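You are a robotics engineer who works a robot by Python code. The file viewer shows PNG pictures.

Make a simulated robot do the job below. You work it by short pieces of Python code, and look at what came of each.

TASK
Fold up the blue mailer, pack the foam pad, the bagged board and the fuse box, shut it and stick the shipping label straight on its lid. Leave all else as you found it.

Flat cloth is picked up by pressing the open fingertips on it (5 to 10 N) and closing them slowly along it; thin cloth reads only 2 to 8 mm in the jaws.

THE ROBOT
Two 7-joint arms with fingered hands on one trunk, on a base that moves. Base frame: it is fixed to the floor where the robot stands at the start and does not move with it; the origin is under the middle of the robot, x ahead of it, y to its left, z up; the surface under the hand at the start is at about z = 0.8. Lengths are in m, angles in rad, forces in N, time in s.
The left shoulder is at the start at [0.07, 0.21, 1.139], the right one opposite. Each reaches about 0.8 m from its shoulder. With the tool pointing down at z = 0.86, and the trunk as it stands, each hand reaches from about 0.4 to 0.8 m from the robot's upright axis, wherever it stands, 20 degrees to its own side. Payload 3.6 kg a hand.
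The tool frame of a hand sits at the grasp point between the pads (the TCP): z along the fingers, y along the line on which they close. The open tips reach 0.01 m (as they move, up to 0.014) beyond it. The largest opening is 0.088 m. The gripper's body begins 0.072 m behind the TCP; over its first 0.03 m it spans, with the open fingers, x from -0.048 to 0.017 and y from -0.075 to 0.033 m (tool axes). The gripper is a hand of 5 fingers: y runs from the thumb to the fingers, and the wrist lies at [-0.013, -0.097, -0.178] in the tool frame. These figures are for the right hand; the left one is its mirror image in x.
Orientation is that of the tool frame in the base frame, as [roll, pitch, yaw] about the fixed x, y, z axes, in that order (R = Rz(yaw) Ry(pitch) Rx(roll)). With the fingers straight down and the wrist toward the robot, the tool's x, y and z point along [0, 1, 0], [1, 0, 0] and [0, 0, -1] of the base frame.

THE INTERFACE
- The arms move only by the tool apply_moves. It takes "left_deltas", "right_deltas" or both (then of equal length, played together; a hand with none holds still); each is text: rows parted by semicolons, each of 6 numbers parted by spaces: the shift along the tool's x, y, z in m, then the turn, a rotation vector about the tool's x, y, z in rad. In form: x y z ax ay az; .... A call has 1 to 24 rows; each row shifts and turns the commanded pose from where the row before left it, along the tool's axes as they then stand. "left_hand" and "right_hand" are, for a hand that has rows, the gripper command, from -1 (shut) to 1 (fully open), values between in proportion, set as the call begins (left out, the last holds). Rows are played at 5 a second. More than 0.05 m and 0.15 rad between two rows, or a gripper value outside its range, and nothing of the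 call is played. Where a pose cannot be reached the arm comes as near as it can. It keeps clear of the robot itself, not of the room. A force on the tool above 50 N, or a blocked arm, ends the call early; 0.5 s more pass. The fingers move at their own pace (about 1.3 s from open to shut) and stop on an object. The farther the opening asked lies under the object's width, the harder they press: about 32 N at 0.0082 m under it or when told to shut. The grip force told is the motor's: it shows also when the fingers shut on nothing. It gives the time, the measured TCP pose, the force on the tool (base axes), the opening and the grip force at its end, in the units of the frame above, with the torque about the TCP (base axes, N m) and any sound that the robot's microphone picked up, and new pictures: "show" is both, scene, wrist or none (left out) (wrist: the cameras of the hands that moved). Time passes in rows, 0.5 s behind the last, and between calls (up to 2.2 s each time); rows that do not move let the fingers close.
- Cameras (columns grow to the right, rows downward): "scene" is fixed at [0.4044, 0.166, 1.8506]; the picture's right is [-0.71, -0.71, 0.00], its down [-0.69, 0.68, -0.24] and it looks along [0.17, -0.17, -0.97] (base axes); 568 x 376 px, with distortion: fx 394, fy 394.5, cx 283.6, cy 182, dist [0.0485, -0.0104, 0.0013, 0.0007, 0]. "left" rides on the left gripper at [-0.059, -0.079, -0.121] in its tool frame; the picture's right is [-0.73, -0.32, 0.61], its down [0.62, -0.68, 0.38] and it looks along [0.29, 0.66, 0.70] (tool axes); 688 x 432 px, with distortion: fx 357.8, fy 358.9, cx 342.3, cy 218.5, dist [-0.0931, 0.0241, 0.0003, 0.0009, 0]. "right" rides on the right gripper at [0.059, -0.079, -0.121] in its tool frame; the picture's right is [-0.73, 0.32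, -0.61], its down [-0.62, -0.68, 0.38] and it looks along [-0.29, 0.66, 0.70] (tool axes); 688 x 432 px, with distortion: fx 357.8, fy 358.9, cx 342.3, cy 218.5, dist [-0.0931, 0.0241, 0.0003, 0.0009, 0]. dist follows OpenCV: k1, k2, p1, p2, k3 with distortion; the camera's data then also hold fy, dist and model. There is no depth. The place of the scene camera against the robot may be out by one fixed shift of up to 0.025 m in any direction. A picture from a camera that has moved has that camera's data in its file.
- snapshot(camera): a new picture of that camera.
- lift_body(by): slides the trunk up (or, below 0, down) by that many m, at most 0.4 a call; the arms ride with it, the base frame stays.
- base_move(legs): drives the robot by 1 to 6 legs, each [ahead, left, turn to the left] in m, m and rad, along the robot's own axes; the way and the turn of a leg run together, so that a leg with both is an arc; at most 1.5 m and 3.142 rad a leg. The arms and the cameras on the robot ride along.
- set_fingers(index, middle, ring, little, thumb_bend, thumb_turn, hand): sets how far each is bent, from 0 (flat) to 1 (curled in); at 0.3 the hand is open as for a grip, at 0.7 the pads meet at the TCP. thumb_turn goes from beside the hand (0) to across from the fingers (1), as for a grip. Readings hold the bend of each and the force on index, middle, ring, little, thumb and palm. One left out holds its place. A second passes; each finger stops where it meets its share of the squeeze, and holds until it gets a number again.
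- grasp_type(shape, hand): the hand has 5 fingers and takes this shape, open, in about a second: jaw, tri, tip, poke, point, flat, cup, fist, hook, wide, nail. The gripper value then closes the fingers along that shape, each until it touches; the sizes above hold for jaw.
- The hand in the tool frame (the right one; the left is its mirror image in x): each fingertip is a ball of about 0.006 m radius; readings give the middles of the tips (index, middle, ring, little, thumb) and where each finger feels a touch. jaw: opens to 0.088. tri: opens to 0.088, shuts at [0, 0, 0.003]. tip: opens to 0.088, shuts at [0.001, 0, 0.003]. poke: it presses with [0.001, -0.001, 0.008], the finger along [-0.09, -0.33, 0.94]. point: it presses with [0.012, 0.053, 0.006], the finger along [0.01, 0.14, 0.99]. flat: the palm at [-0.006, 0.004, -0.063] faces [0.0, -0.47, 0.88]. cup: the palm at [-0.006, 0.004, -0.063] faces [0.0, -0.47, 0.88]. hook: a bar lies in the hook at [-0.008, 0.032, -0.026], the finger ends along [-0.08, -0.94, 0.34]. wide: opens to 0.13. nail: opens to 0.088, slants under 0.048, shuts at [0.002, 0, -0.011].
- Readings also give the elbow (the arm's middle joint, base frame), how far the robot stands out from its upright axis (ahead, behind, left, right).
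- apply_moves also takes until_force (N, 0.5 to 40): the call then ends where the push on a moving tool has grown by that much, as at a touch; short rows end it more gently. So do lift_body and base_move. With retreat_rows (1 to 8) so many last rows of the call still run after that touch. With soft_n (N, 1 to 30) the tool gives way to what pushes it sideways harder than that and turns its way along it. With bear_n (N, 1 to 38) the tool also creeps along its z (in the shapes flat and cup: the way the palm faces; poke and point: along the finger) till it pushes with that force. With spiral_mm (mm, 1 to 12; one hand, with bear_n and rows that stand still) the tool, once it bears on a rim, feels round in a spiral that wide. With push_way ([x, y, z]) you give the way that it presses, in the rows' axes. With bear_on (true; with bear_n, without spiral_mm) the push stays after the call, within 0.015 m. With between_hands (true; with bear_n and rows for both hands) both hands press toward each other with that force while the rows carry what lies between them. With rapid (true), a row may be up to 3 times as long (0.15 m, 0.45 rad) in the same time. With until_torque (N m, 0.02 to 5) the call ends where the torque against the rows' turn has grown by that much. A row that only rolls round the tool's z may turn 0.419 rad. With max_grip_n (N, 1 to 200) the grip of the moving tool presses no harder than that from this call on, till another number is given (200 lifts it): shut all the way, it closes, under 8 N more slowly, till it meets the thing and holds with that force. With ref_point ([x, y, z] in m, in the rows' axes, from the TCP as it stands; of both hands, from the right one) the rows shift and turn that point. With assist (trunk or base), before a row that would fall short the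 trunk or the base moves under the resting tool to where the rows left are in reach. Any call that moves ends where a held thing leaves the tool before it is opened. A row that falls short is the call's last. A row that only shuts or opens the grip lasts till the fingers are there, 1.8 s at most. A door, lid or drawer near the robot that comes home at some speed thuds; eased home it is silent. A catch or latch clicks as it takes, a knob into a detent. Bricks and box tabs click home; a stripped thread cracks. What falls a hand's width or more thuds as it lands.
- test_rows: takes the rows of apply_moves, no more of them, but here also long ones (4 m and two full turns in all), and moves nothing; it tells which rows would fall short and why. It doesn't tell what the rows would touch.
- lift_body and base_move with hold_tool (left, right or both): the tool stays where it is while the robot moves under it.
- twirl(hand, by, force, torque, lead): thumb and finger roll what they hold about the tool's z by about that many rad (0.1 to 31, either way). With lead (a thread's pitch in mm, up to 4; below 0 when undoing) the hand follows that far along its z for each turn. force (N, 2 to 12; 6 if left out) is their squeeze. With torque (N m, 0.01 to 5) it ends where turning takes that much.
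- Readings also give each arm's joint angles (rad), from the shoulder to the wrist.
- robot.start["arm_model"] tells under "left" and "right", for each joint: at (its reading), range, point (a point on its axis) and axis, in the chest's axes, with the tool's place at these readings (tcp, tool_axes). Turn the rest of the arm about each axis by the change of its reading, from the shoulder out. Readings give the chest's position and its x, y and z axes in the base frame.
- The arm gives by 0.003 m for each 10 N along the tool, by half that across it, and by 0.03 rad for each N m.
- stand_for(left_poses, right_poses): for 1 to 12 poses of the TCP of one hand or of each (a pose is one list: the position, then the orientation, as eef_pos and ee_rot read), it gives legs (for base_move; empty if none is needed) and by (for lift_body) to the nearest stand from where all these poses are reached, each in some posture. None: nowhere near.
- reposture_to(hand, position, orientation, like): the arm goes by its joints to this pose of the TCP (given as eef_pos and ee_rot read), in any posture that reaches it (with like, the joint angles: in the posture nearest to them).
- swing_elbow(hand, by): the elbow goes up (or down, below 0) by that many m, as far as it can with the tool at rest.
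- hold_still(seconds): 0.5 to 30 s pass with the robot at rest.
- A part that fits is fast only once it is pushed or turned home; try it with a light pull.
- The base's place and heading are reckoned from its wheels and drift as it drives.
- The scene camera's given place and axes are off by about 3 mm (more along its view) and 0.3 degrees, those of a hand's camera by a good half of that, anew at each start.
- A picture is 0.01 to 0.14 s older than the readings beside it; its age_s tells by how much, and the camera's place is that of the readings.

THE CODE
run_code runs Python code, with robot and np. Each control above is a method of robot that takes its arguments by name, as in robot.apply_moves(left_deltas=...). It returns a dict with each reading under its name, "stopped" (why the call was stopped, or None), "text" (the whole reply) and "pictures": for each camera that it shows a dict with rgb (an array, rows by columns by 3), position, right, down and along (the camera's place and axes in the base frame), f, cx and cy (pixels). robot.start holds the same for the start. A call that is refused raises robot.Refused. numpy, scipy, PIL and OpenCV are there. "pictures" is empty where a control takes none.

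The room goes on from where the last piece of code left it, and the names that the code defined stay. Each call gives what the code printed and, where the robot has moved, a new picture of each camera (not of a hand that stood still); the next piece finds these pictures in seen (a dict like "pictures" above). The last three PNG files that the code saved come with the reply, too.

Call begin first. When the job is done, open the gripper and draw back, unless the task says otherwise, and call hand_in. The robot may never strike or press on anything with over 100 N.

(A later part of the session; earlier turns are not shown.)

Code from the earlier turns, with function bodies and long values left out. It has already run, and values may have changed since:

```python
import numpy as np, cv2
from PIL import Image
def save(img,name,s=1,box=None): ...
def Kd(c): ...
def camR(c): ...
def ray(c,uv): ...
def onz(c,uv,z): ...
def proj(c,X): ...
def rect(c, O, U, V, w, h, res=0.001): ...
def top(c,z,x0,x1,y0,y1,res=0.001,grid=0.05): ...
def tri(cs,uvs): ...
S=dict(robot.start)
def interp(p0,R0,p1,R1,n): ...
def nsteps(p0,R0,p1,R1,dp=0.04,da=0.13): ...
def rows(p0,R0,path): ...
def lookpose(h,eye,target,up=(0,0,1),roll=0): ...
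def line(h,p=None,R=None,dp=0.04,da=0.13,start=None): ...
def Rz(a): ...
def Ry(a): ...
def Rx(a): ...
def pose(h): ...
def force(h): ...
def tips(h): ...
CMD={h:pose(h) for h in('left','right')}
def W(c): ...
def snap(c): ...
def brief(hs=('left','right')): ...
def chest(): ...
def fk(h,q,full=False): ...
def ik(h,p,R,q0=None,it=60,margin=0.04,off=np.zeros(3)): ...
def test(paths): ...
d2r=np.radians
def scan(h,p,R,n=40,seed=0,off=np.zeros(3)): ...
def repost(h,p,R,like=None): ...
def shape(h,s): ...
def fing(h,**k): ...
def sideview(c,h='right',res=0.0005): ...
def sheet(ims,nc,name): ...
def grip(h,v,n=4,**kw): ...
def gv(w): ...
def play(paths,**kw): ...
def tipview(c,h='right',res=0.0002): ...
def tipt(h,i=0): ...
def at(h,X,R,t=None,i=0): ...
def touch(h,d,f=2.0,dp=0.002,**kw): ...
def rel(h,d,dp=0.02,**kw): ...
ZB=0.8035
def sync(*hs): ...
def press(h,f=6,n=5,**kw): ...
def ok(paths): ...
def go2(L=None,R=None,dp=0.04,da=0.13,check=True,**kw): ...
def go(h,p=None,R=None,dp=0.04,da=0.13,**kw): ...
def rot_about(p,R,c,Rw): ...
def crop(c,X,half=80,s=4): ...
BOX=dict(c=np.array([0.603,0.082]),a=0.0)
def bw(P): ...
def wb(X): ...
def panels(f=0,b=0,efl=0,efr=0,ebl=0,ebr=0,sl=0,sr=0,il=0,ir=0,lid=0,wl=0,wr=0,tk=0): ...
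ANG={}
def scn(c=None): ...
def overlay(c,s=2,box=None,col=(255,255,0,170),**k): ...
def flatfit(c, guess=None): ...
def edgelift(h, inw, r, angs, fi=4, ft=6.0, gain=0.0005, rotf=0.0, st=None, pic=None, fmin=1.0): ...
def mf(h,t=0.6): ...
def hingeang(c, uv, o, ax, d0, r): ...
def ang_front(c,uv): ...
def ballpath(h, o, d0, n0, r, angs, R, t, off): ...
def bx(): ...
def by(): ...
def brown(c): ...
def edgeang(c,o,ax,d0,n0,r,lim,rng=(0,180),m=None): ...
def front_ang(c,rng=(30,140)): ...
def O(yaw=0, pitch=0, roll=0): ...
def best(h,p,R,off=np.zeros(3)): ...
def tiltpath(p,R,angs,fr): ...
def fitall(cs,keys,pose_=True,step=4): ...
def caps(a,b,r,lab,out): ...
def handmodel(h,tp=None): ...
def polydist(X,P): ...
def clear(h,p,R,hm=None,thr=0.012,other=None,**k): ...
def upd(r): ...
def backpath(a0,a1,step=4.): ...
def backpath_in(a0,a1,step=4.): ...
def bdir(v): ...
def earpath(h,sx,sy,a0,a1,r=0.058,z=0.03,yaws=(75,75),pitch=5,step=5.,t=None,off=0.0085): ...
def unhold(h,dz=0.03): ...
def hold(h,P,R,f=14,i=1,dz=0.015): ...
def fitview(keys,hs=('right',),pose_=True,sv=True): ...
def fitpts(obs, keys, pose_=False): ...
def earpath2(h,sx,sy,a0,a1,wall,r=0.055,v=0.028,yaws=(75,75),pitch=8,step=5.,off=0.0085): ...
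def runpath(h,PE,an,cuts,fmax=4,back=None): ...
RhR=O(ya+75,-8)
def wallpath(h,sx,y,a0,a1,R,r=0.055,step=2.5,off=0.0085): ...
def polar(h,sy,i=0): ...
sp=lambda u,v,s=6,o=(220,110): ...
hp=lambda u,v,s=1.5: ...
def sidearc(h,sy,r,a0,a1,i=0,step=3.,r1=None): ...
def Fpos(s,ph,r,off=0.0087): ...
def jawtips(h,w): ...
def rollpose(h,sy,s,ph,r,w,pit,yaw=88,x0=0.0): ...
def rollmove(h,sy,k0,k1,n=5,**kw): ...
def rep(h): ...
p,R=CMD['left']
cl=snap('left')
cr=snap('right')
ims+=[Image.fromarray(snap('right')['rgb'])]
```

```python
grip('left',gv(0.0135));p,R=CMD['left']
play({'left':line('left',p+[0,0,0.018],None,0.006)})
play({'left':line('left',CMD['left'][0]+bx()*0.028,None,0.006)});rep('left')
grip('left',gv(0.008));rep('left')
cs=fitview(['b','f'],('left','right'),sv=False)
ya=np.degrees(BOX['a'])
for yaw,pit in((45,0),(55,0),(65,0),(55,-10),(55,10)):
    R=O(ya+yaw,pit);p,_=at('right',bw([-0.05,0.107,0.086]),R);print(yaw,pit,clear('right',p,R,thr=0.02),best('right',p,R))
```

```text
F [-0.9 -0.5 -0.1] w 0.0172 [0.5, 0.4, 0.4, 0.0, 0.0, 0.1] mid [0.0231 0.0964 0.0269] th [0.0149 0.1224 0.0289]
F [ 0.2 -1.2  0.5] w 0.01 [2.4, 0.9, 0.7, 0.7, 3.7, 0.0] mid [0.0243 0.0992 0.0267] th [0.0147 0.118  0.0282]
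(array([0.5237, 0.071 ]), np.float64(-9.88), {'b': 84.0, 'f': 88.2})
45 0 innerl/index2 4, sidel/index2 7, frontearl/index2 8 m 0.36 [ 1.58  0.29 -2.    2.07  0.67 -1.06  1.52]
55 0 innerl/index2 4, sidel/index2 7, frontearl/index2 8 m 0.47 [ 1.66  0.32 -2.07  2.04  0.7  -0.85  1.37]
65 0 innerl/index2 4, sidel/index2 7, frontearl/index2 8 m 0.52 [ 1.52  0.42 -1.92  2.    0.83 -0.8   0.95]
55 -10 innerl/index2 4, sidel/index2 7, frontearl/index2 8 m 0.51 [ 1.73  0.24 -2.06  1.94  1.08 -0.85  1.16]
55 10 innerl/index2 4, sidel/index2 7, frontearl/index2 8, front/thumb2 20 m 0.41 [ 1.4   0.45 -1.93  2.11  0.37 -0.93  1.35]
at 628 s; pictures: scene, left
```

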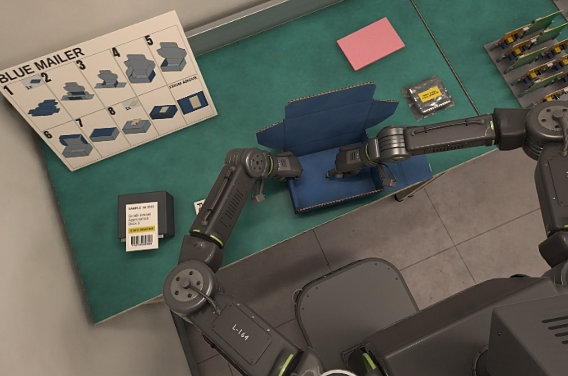

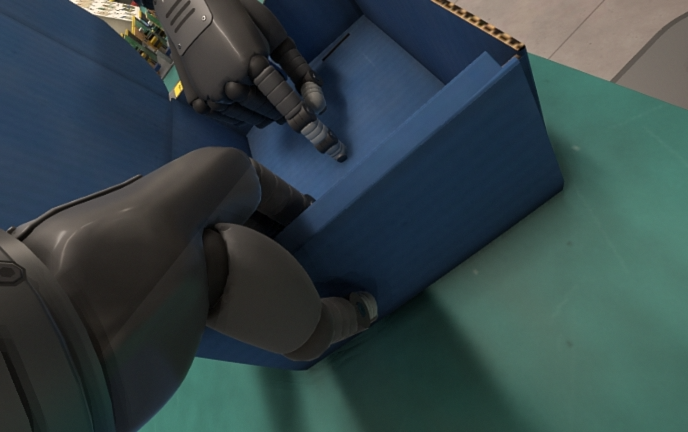

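```python
unhold('right',0.10);Rp_=O(ya+58,-3)
go('right',*at('right',bw([-0.045,0.06,0.11]),Rp_));sync('right')
go('right',*at('right',bw([-0.045,0.108,0.096]),Rp_),0.01);sync('right');print(wb(tips('right')[0]))
cl=snap('left');cr=snap('right');overlay(cl,4,(330,0,600,200)).save('a.png');overlay(cr,2).save('b.png')
```

```text
[-0.0452  0.1086  0.0956]
at 634 s; pictures: scene, right, left, a.png, b.png
```

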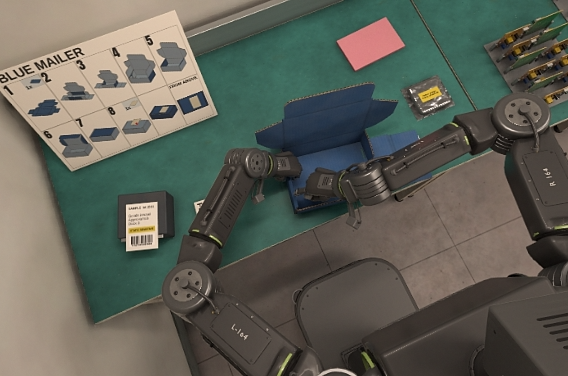

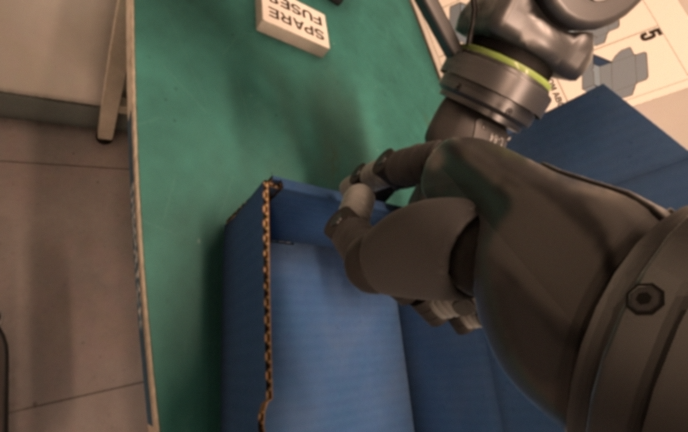

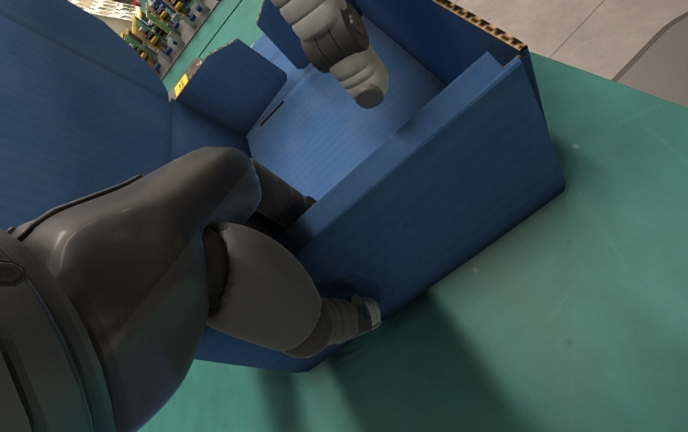

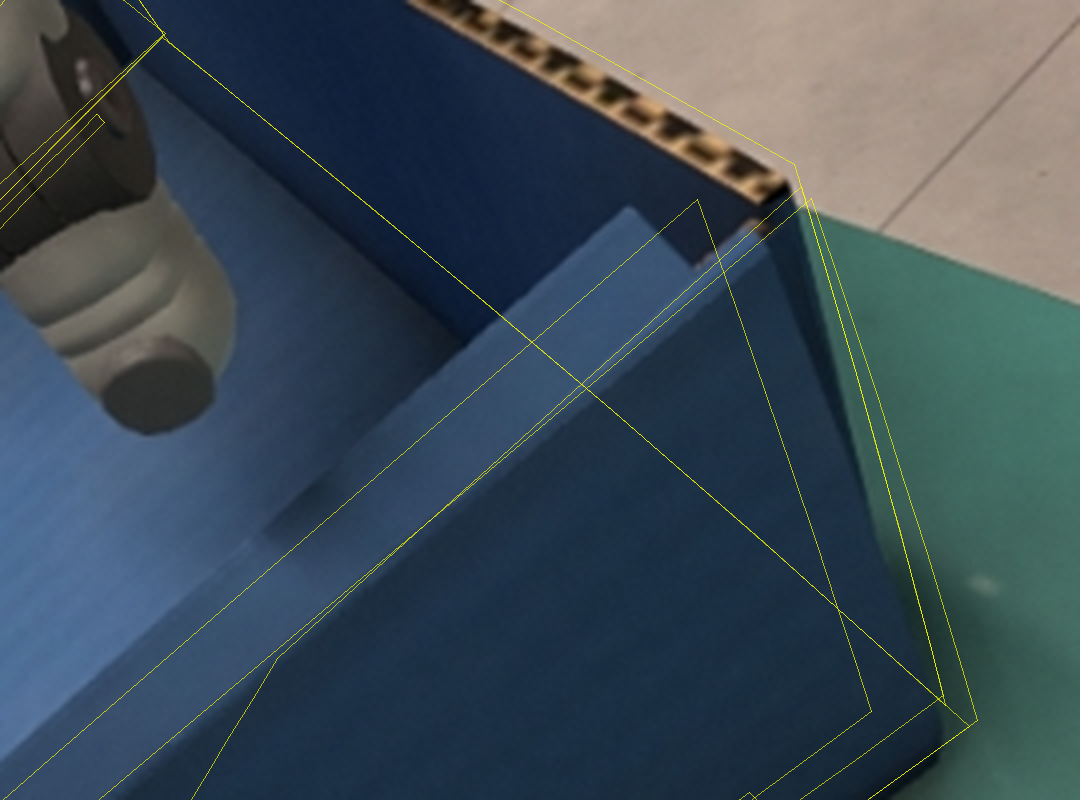

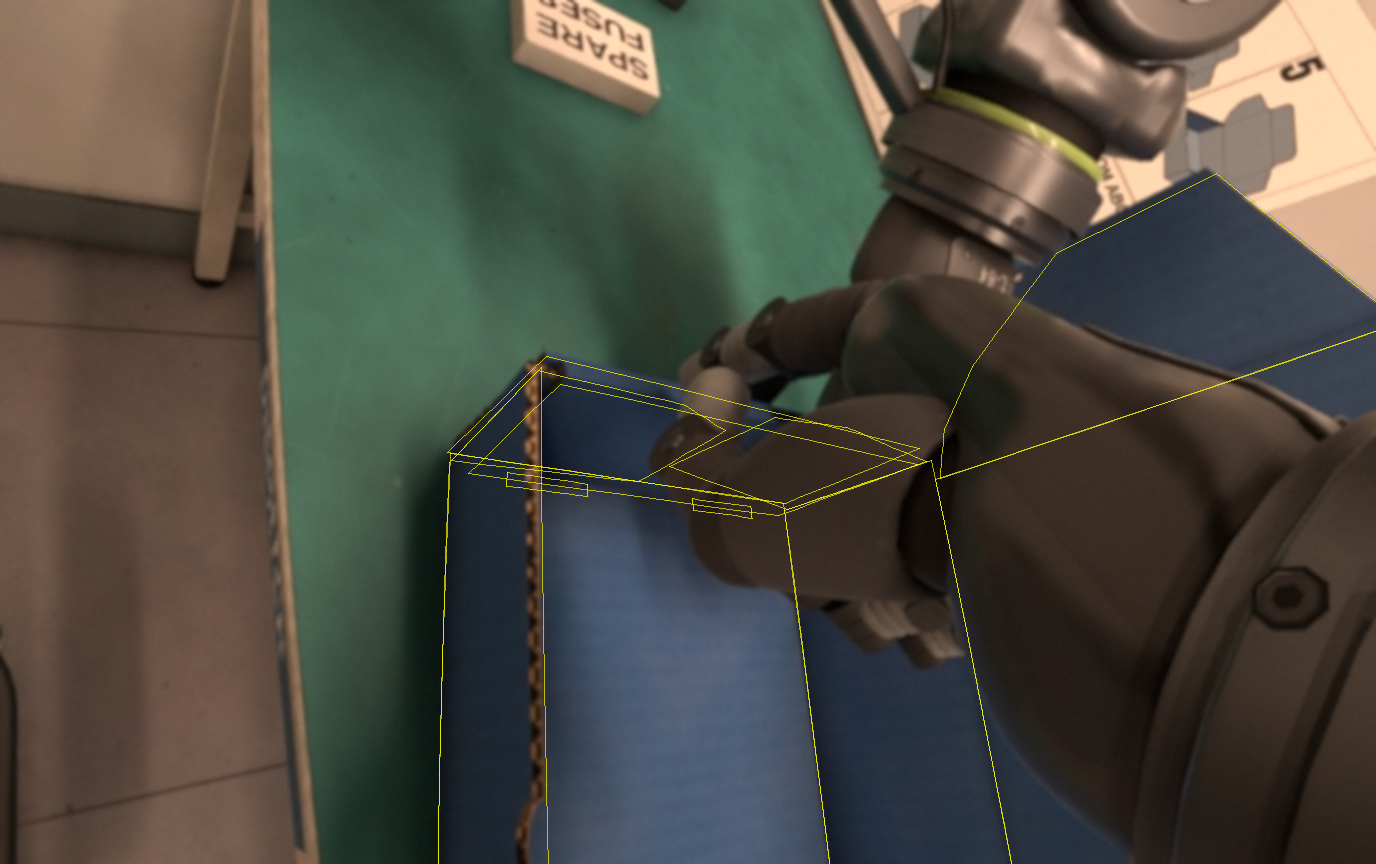

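```python
rel('right',by()*0.0025)
ims=[Image.fromarray(snap('left')['rgb'])]
touch('right',[0,0,-0.022],4,0.001);print(wb(tips('right')[0]),S['right_finger forces'],S['right_touch']);rep('left')
ims.append(Image.fromarray(snap('left')['rgb']))
for k in range(4):
    r=play({'right':line('right',CMD['right'][0]-[0,0,0.0015],None,0.0005)});print(wb(tips('right')[0]),force('right').round(1),S['right_finger forces'][0],S['left_finger forces'])
    if S['right_finger forces'][0]>14:break
ims.append(Image.fromarray(snap('left')['rgb']))
sheet([im.crop((330,20,560,180)).resize((690,480),Image.LANCZOS) for im in ims],2,'a.png')
```

```text
>> stopped in row 19 (right hand): the force on the tool changed by as much as was asked; the commanded pose now lies on the row's line, as far along as the tool got
[-0.0438  0.1105  0.0804] [2.5, 0.0, 0.0, 0.0, 0.0, 0.0] [[0.0124, 0.0532, 0.0045], None, None, None, None]
F [ 0.  -0.1 -0.1] w 0.0057 [0.8, 0.2, 0.2, 0.0, 1.0, 0.0] mid [0.0256 0.1036 0.0253] th [0.016  0.1253 0.0251]
[-0.0426  0.111   0.0807] [-1.7 -0.8  4.7] 5.2 [0.8, 0.2, 0.1, 0.0, 1.4, 0.1]
[-0.044   0.1106  0.0785] [-0.3 -1.2  5.2] 5.8 [0.9, 0.2, 0.3, 0.0, 0.8, 0.0]
[-0.0429  0.1102  0.0793] [-1.6 -1.8 10.9] 10.5 [0.8, 0.1, 0.2, 0.1, 1.5, 0.0]
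[-0.0423  0.1092  0.0807] [-0.2 -0.8  9.6] 9.4 [0.8, 0.1, 0.3, 0.0, 0.9, 0.0]
at 643 s; pictures: scene, right, a.png
```

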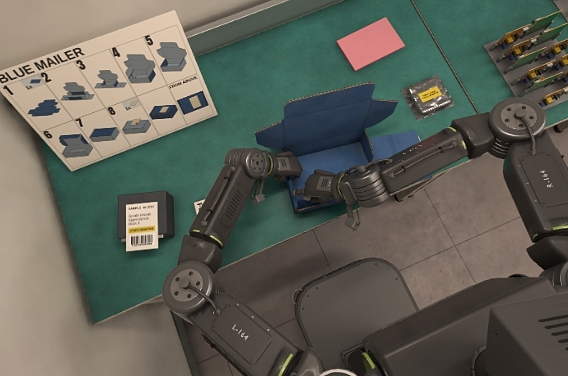

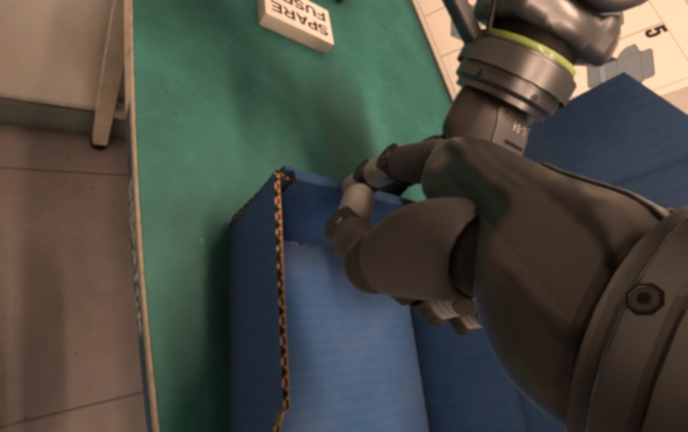

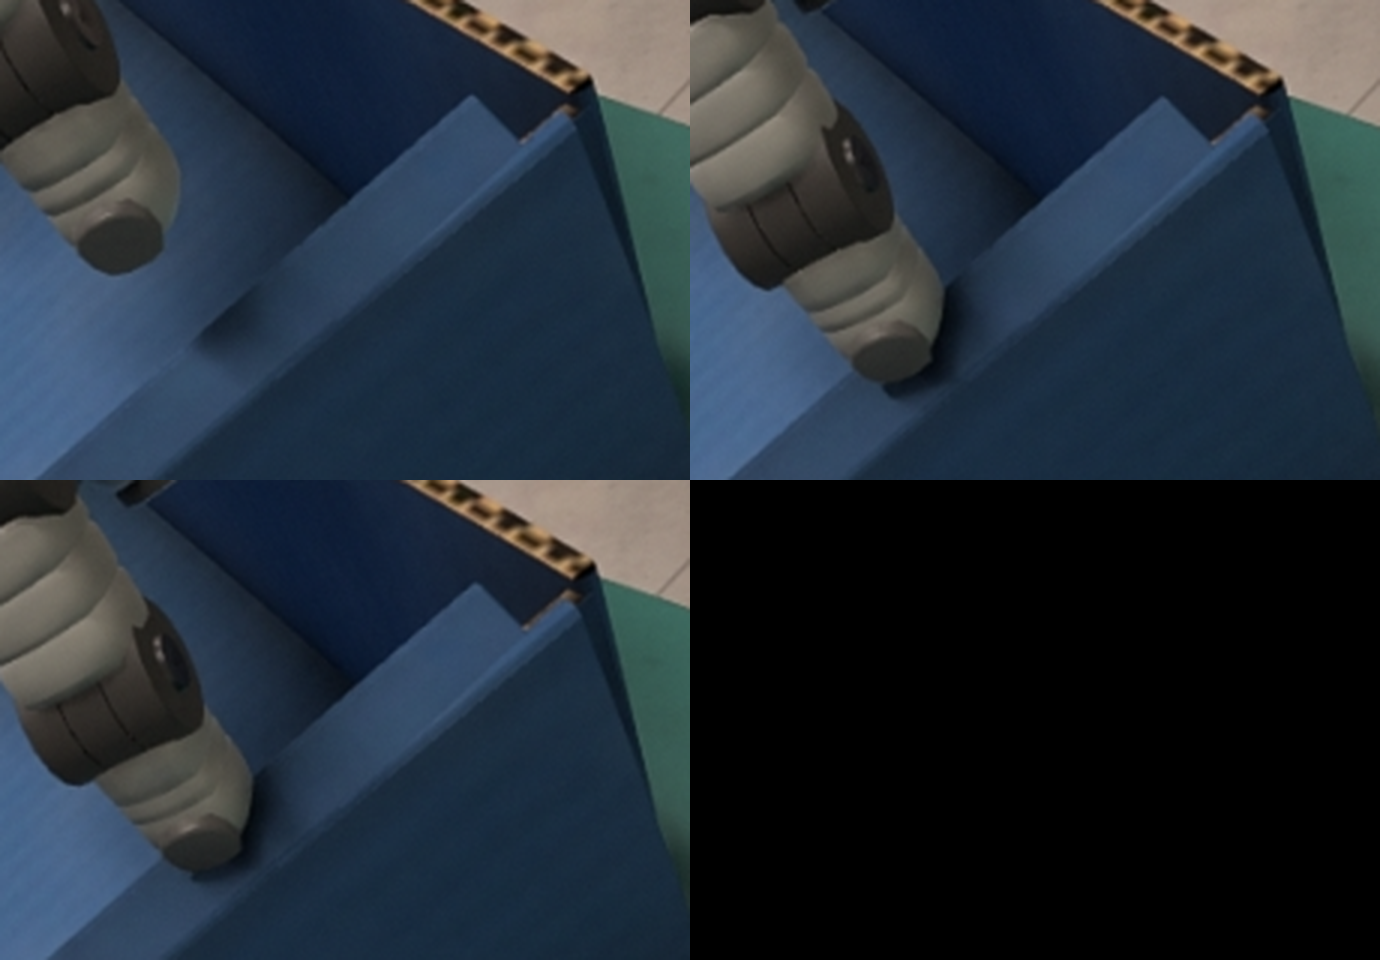

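```python
grip('left',-1,max_grip_n=6);rep('left')
ims=[Image.fromarray(snap('left')['rgb'])]
for k in range(6):
    r=play({'right':line('right',CMD['right'][0]-[0,0,0.0015],None,0.0005)});print(wb(tips('right')[0]),force('right').round(1),S['right_finger forces'][0],tipt('right',0),S['left_finger forces'])
    if S['right_finger forces'][0]>21 or tipt('right',0)[2]<-0.008:break
ims.append(Image.fromarray(snap('left')['rgb']))
sheet([im.crop((330,20,560,180)).resize((690,480),Image.LANCZOS) for im in ims],2,'a.png')
```

```text
F [ 1.2  0.8 -0.8] w 0.0061 [2.2, 1.1, 0.9, 0.1, 5.8, 0.0] mid [0.0259 0.1052 0.0254] th [0.0163 0.1232 0.0267]
[-0.0419  0.1084  0.0812] [ 0.2 -2.3 13.2] 13.4 [ 0.0103  0.0526 -0.0008] [2.1, 1.0, 0.9, 0.1, 5.8, 0.1]
[-0.042   0.111   0.0793] [-0.6 -3.  15.1] 14.9 [ 0.0116  0.0536 -0.0001] [2.6, 0.8, 0.0, 0.0, 5.7, 0.0]
[-0.0432  0.1106  0.0791] [ 1.2 -1.4 16.1] 15.4 [ 0.0128  0.0528 -0.0004] [2.4, 1.3, 0.4, 0.0, 5.6, 0.0]
[-0.0427  0.1125  0.0795] [-1.  -2.6 17.6] 19.3 [ 0.0122  0.0543 -0.0002] [2.2, 1.0, 0.2, 0.0, 6.1, 0.0]
>> heard: click, click
[-0.0425  0.1111  0.08  ] [-0.9 -1.8 20.6] 19.7 [ 0.0109  0.0531 -0.0011] [2.3, 1.2, 0.4, 0.1, 5.8, 0.1]
[-0.0428  0.111   0.0791] [-1.9 -3.1 21.6] 22.1 [ 0.0122  0.054  -0.0008] [2.0, 1.1, 0.2, 0.1, 6.3, 0.0]
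at 650 s; pictures: scene, right, a.png
```

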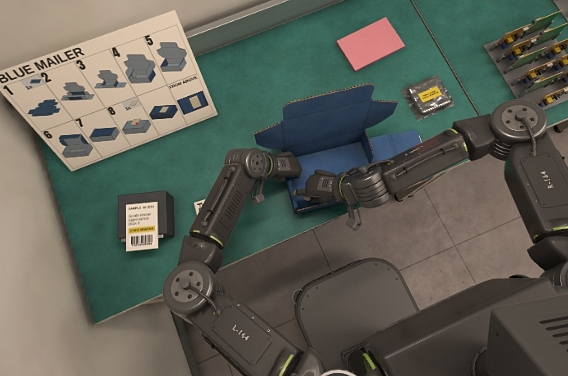

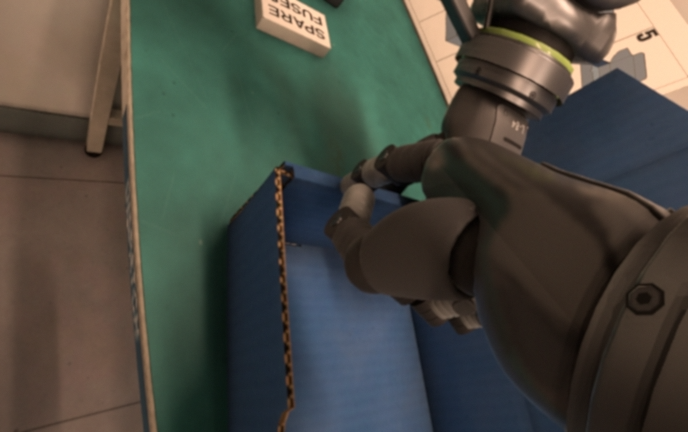

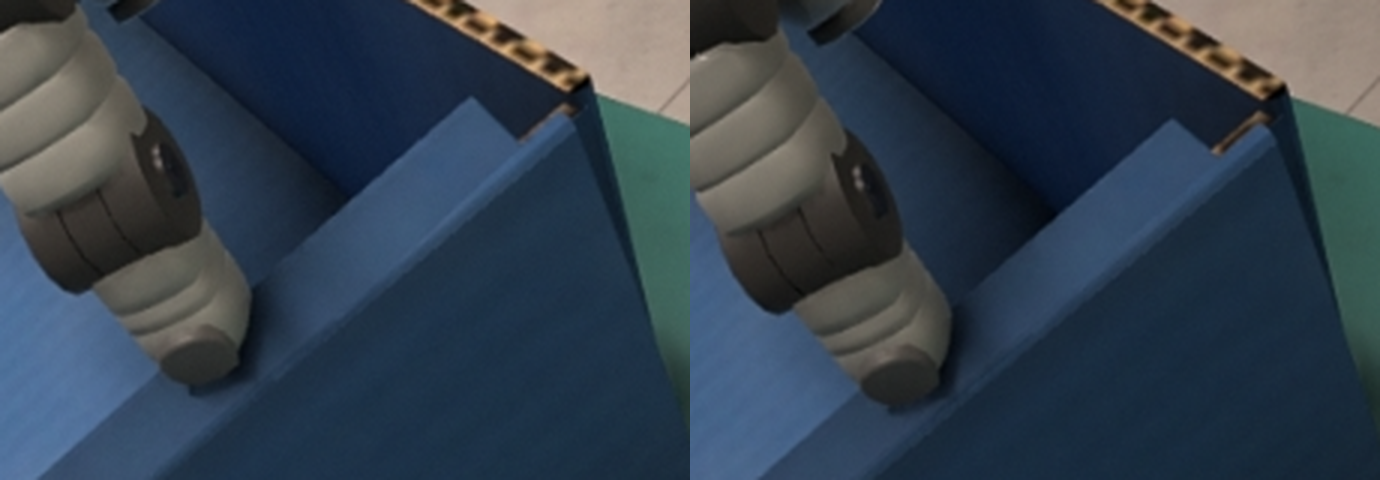

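```python
unhold('right',0.03);go('right',*at('right',bw([0.0,-0.02,0.12]),RhR))
grip('left',gv(0.045),max_grip_n=200);sync('left');rel('left',[0,0,0.085],0.015);sync('left')
go('left',bw([-0.02,0.17,0.15]),O(ya-75,-3))
cs=fitview(['b','f'],('right','left'),sv=False);overlay(cs[1],2).save('a.png');save(cs[1]['rgb'],'b.png',4,(200,60,480,260))
```

```text
ERR right [0.001  0.0008 0.0044] 0.00508087741446428
(array([0.5248, 0.0715]), np.float64(-9.14), {'b': 84.5, 'f': 89.5})
at 658 s; pictures: scene, right, left, a.png, b.png
```

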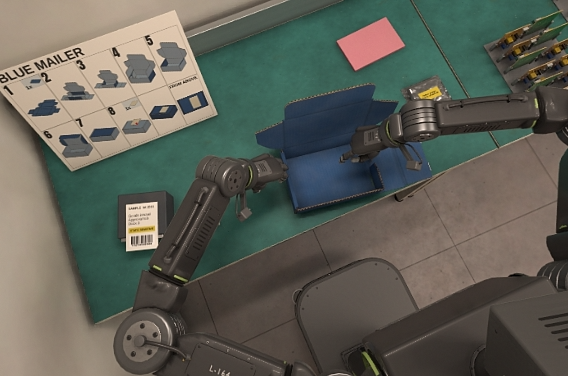

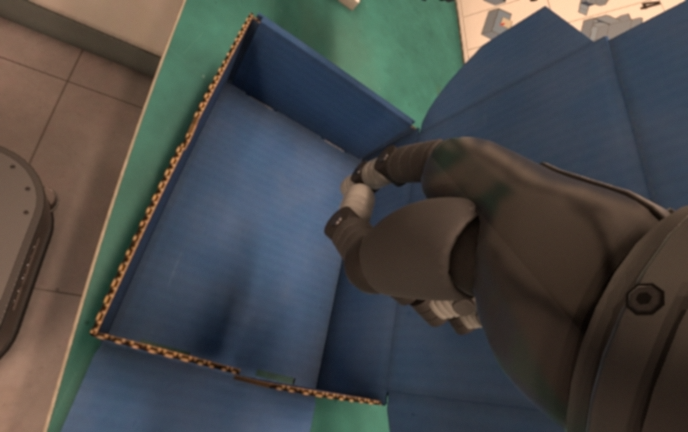

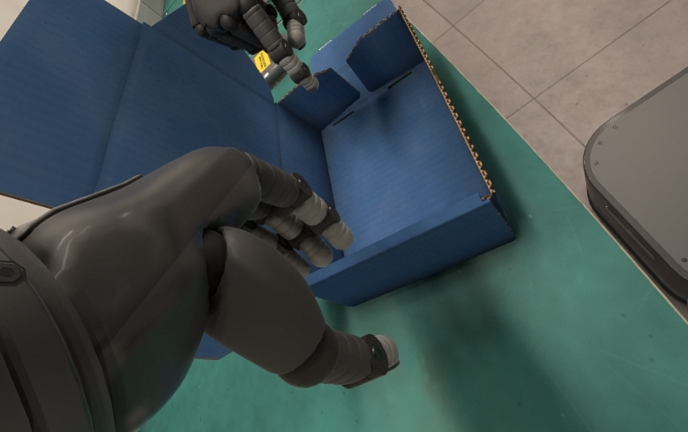

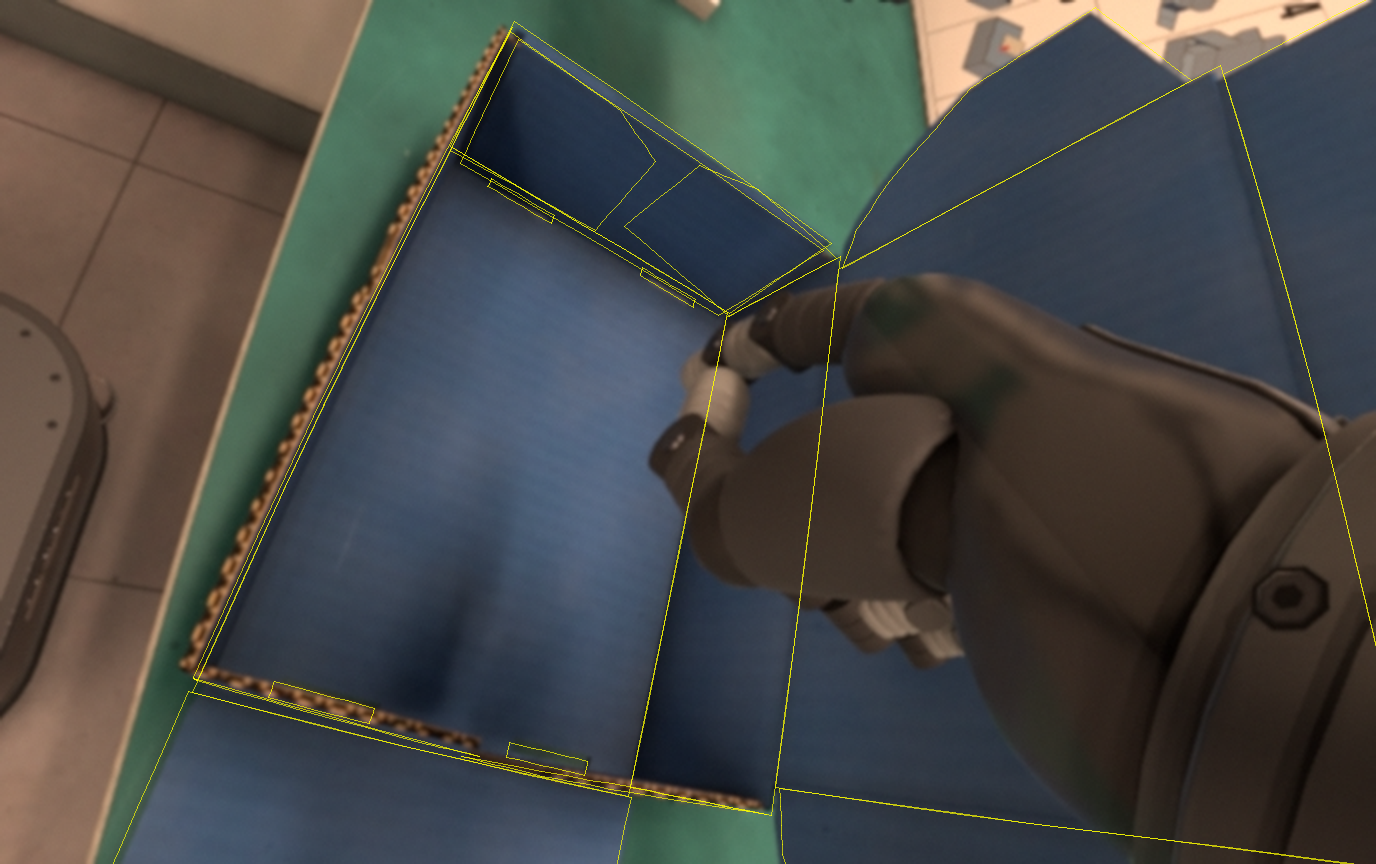

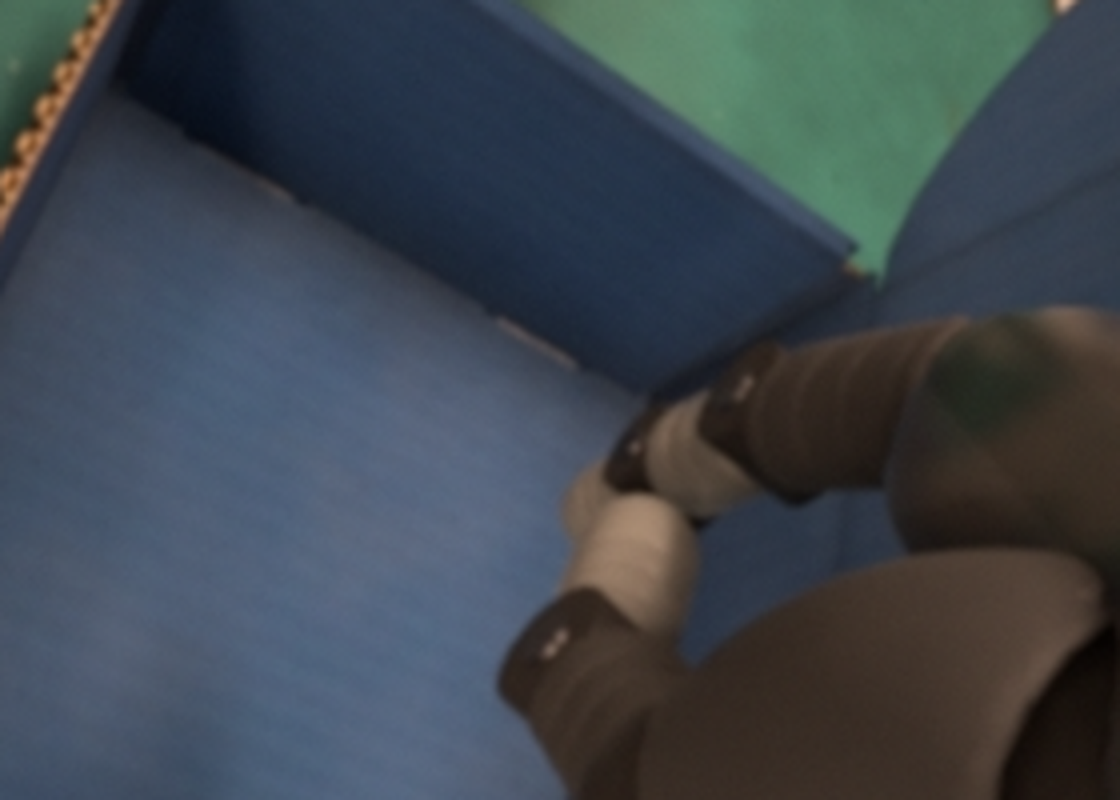

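```python
ANG.update(ebl=90,efl=90,f=88.5,efr=91,ebr=88)
ya=np.degrees(BOX['a'])
sync();Rn=O(ya+88,6)
go('right',bw([0.0,-0.25,0.12]),Rn);shape('right','nail');grip('right',gv(0.044),max_grip_n=200)
shape('left','point');RhL=O(ya-70,-8)
p,_=at('left',bw([0,0,0.006]),RhL);print(clear('left',p,RhL,thr=0.025))
sync();go('left',*at('left',bw([0,0.01,0.11]),RhL));sync('left');hold('left',[0,0],RhL,13,i=0)
cs=fitview(['b'],('right','left'),sv=False)
p,_=at('right',bw([0.0,-0.285,0.0045]),Rn,i=4);print(clear('right',p,Rn,thr=0.02),best('right',p,Rn))
go('right',p+[0,0,0.05],Rn);sync('right')
top(snap('right'),ZB,0.40,0.60,-0.26,-0.06,0.0003,0.01).save('a.png');print(p+Rn@tipt('right',4),bw([0,-0.271,0]))
```

```text
base/index2 -1, table/index2 2
>> stopped in row 11 (left hand): the force on the tool changed by as much as was asked; the commanded pose now lies on the row's line, as far along as the tool got
(array([0.5246, 0.0711]), np.float64(-9.48), {'b': 84.5})
table/thumb2 -0, innerr/index2 3 m 0.63 [ 1.14  1.18 -1.72  1.65  2.24 -0.7  -1.44]
[ 0.4776 -0.21    0.808 ] [ 0.48   -0.1962  0.8035]
at 672 s; pictures: scene, right, left, a.png
```

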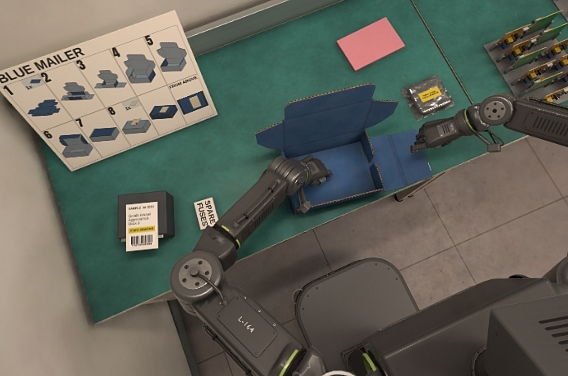

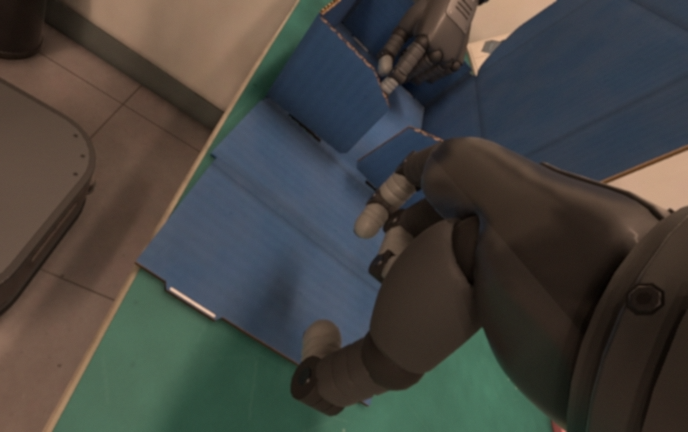

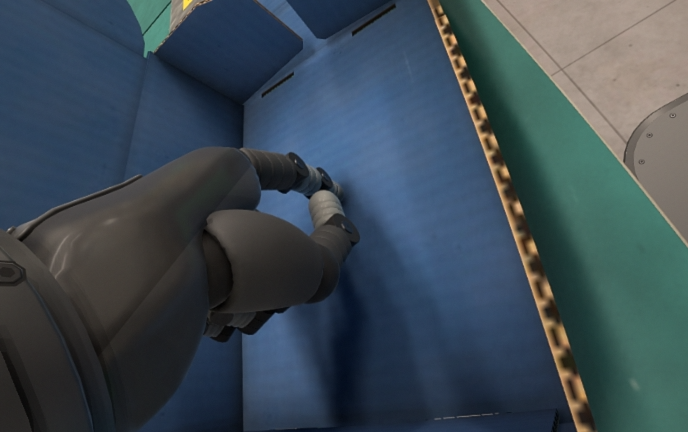

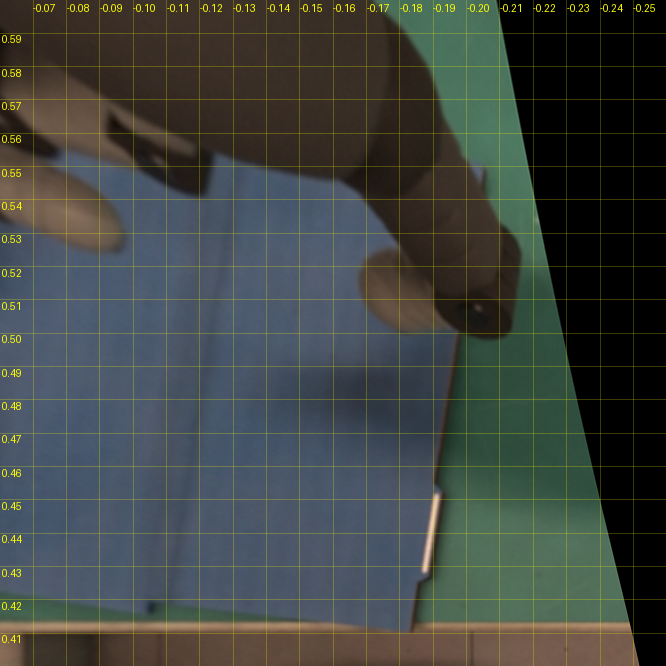

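```python
go('right',p+[0,0,0.012],Rn,0.02);sync('right')
touch('right',[0,0,-0.02],1.5,0.001);sync('right');print(tips('right')[4],S['right_touch'])
touch('right',by()*0.022,4.5,0.001);print(tips('right')[4],S['right_finger forces'],S['right_touch'],tipt('right',4))
st=edgelift('right',by(),0.076,[3,6,10,15,21,28,34,40,46,52,58,64],ft=6.0,fmin=0.5);print(S['right_touch'],tipt('right',4))
```

```text
>> stopped in row 16 (right hand): the force on the tool changed by as much as was asked; the commanded pose now lies on the row's line, as far along as the tool got
[ 0.4796 -0.2095  0.807 ] [None, None, None, None, [-0.0024, -0.0251, -0.004]]
>> stopped in row 14 (right hand): the force on the tool changed by as much as was asked; the commanded pose now lies on the row's line, as far along as the tool got
[ 0.4812 -0.2026  0.8088] [0.1, 0.0, 0.0, 0.1, 3.4, 0.0] [None, None, None, None, [0.0002, -0.0248, -0.0057]] [ 0.0005 -0.0292 -0.012 ]
3 d 1.3 [ 0.4807 -0.201   0.8103] [ 0.  -4.8  0.2] 4.8
6 d 1.9 [ 0.482  -0.2001  0.813 ] [-0.8 -5.9  0. ] 6.1
10 d 1.9 [ 0.4815 -0.2005  0.817 ] [-1.4 -5.4  0.2] 6.0
15 d 1.9 [ 0.4822 -0.1999  0.8236] [-2.  -7.4  1.4] 8.4
21 d 0.7 [ 0.4811 -0.1967  0.8347] [-2.3 -6.3  1.3] 6.8
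28 d 0.3 [ 0.4822 -0.1924  0.8434] [-1.4 -6.6  1.9] 6.1
34 d 0.2 [ 0.4828 -0.1881  0.8505] [-1.4 -6.4  2.1] 7.3
40 d -0.4 [ 0.4829 -0.1837  0.8564] [-1.  -6.9  3.4] 5.9
46 d -0.4 [ 0.4864 -0.1776  0.8624] [ 0.7 -0.2  0. ] 0.0
None [ 0.0002 -0.0281 -0.0121]
at 689 s; pictures: scene, right, left
```

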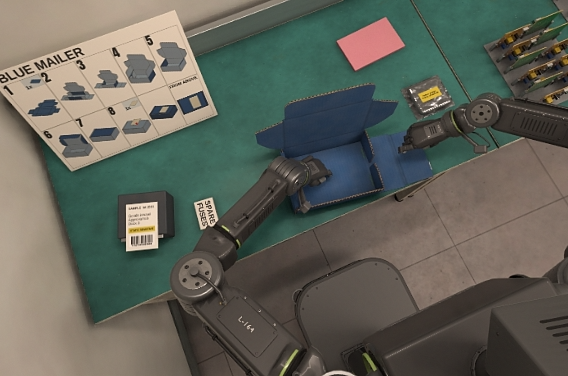

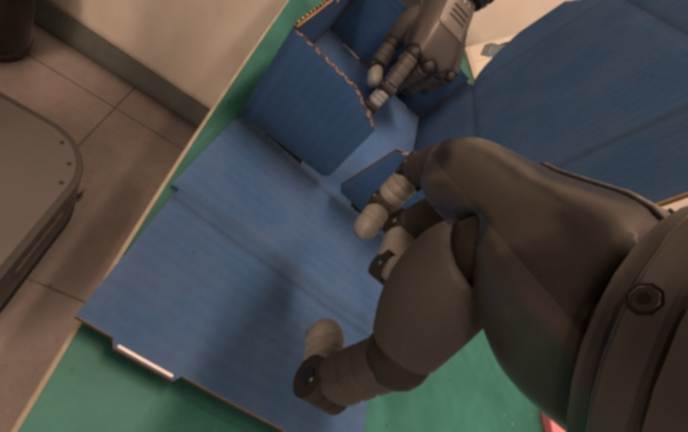

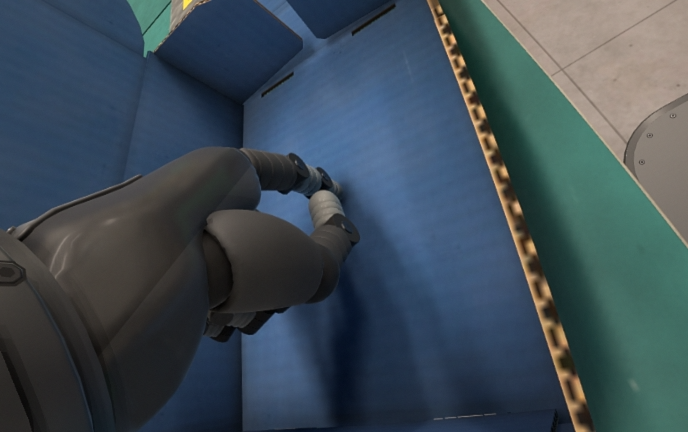

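```python
sync('right');go('right',p+[0,0,0.05],Rn);sync('right')
ANG.update(ir=5);cs=fitview(['ir'],('right',),False,sv=False)
go('right',p+[0,0,0.008],Rn,0.02);sync('right')
touch('right',[0,0,-0.015],1.5,0.001);sync('right');print(tips('right')[4])
touch('right',by()*0.022,3.0,0.001);print(tips('right')[4],S['right_finger forces'],S['right_touch'],tipt('right',4))
a0=4.5
st=dict(p0=CMD['right'][0]-[0,0,0.076*np.sin(d2r(a0))],R0=CMD['right'][1],d=0.0,a=a0,c=tips('right')[4])
for a,ft in((8,5),(14,5),(21,5),(28,5),(35,5),(42,5),(49,5),(56,5),(63,5),(70,4.5),(78,4),(86,3.5),(94,3),(102,3)):
    st=edgelift('right',by(),0.076,[a],ft=ft,st=st,fmin=0.5)
    if S['right_finger forces'][4]<0.5:break
print(S['right_touch'])
```

```text
(array([0.5246, 0.0711]), np.float64(-9.48), {'ir': 7.8})
>> stopped in row 12 (right hand): the force on the tool changed by as much as was asked; the commanded pose now lies on the row's line, as far along as the tool got
[ 0.4772 -0.2095  0.8069]
>> stopped in row 13 (right hand): the force on the tool changed by as much as was asked; the commanded pose now lies on the row's line, as far along as the tool got
[ 0.4814 -0.2015  0.8061] [0.0, 0.0, 0.0, 0.1, 2.8, 0.0] [None, None, None, None, [-0.0004, -0.024, -0.0084]] [-0.0001 -0.0292 -0.011 ]
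8 d 1.1 [ 0.4798 -0.2003  0.8109] [ 0.6 -4.1  0.8] 3.9
14 d 1.6 [ 0.4775 -0.1986  0.8203] [-1.  -6.2  0.3] 6.4
21 d 0.9 [ 0.4799 -0.1973  0.8282] [-0.8 -4.5  1.9] 5.0
28 d 0.9 [ 0.4809 -0.1934  0.8377] [-1.7 -6.6  1. ] 6.6
35 d 0.1 [ 0.4832 -0.1868  0.8465] [-0.6 -4.4  1.3] 5.1
42 d 0.1 [ 0.4818 -0.184   0.8521] [-1.8 -5.1  2.4] 6.0
49 d -0.4 [ 0.4839 -0.1773  0.86  ] [-1.4 -5.5  4.3] 7.8
56 d -1.8 [ 0.4854 -0.1699  0.8668] [-1.8 -2.7  3. ] 7.7
63 d -3.1 [ 0.4859 -0.1611  0.8719] [ 0.2 -2.2  1.6] 5.3
70 d -3.5 [ 0.4881 -0.1533  0.8768] [ 0.2 -2.6  2.2] 3.9
78 d -3.5 [ 0.4901 -0.144   0.8801] [-0.2 -3.3  3. ] 4.8
86 d -4.1 [ 0.4907 -0.1313  0.881 ] [ 0.1 -1.   2.8] 2.4
94 d -3.8 [ 0.492  -0.1212  0.8831] [-0.5 -2.   1.1] 1.7
102 d -3.2 [ 0.4955 -0.1114  0.8761] [-0.2 -1.7  2.1] 1.6
[None, None, None, None, [-0.0021, -0.0261, -0.0058]]
at 714 s; pictures: scene, right
```

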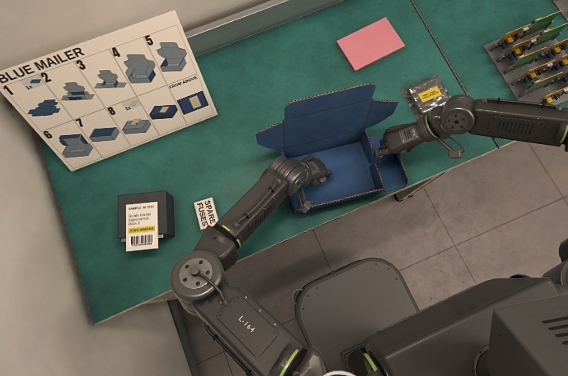

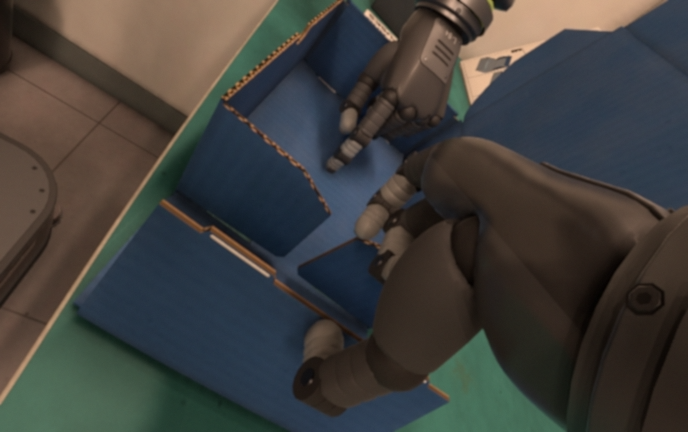

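```python
for k in range(8):
    rel('right',-by()*0.009+[0,0,0.002-0.001*k],0.0045)
    if S['right_finger forces'][4]<0.25: break
sync('right');rel('right',-by()*0.05+[0,0,0.04])
shape('right','point');fing('right',index=0.05,middle=1,ring=1,little=1,thumb_bend=1,thumb_turn=0.9);print(tipt('right',0))
ANG.update(sr=0,ir=62);overlay(snap('right'),1.5).save('b.png')
R=O(ya+88,2)
WP=[at('right',bw([0,-y,z]),R) for y,z in((0.26,0.09),(0.25,0.04),(0.222,0.016))]
for p,_ in WP: print(clear('right',p,R,thr=0.015))
sync('right');go('right',*WP[0]);sync('right');go('right',*WP[1],0.02);sync('right');go('right',*WP[2],0.01)
for k in range(8):
    rel('right',by()*0.003,0.0015)
    if S['right_finger forces'][0]>1.8:break
print(polar('right',-1),S['right_finger forces'])
ims=[]
for k in range(4):
    r0,a0=polar('right',-1);play({'right':sidearc('right',-1,r0,a0,a0+12,r1=min(r0,0.094))})
    print(polar('right',-1),force('right').round(1),S['right_finger forces'],tipt('right',0))
    ims.append(Image.fromarray(snap('right')['rgb']))
    if S['right_finger forces'][0]>5:break
sheet(ims,2,'a.png')
```

```text
[ 0.009   0.075  -0.0137]


innerr/index2 9, table/index2 12
(np.float64(0.09081648778166967), np.float64(13.076800669480708)) [3.4, 0.0, 0.1, 0.0, 0.0, 0.0]
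(np.float64(0.09143130753016862), np.float64(27.3049505658501)) [-0.6 -2.1 -0.6] [2.0, 0.0, 0.1, 0.1, 0.0, 0.1] [ 0.0092  0.0823 -0.0228]
(np.float64(0.09046013245976696), np.float64(38.935459712473225)) [-0.7 -3.1 -0.9] [2.1, 0.0, 0.0, 0.0, 0.0, 0.1] [ 0.0097  0.0826 -0.0223]
(np.float64(0.09222787982283932), np.float64(51.75419577773932)) [-0.5 -1.6  1.2] [1.5, 0.0, 0.0, 0.0, 0.0, 0.1] [ 0.0097  0.0832 -0.0235]
(np.float64(0.09365936962144936), np.float64(66.39916339949671)) [ 0.5 -0.5  0.9] [1.5, 0.0, 0.1, 0.0, 0.1, 0.0] [ 0.0102  0.0861 -0.0266]
at 738 s; pictures: scene, right, b.png, a.png
```

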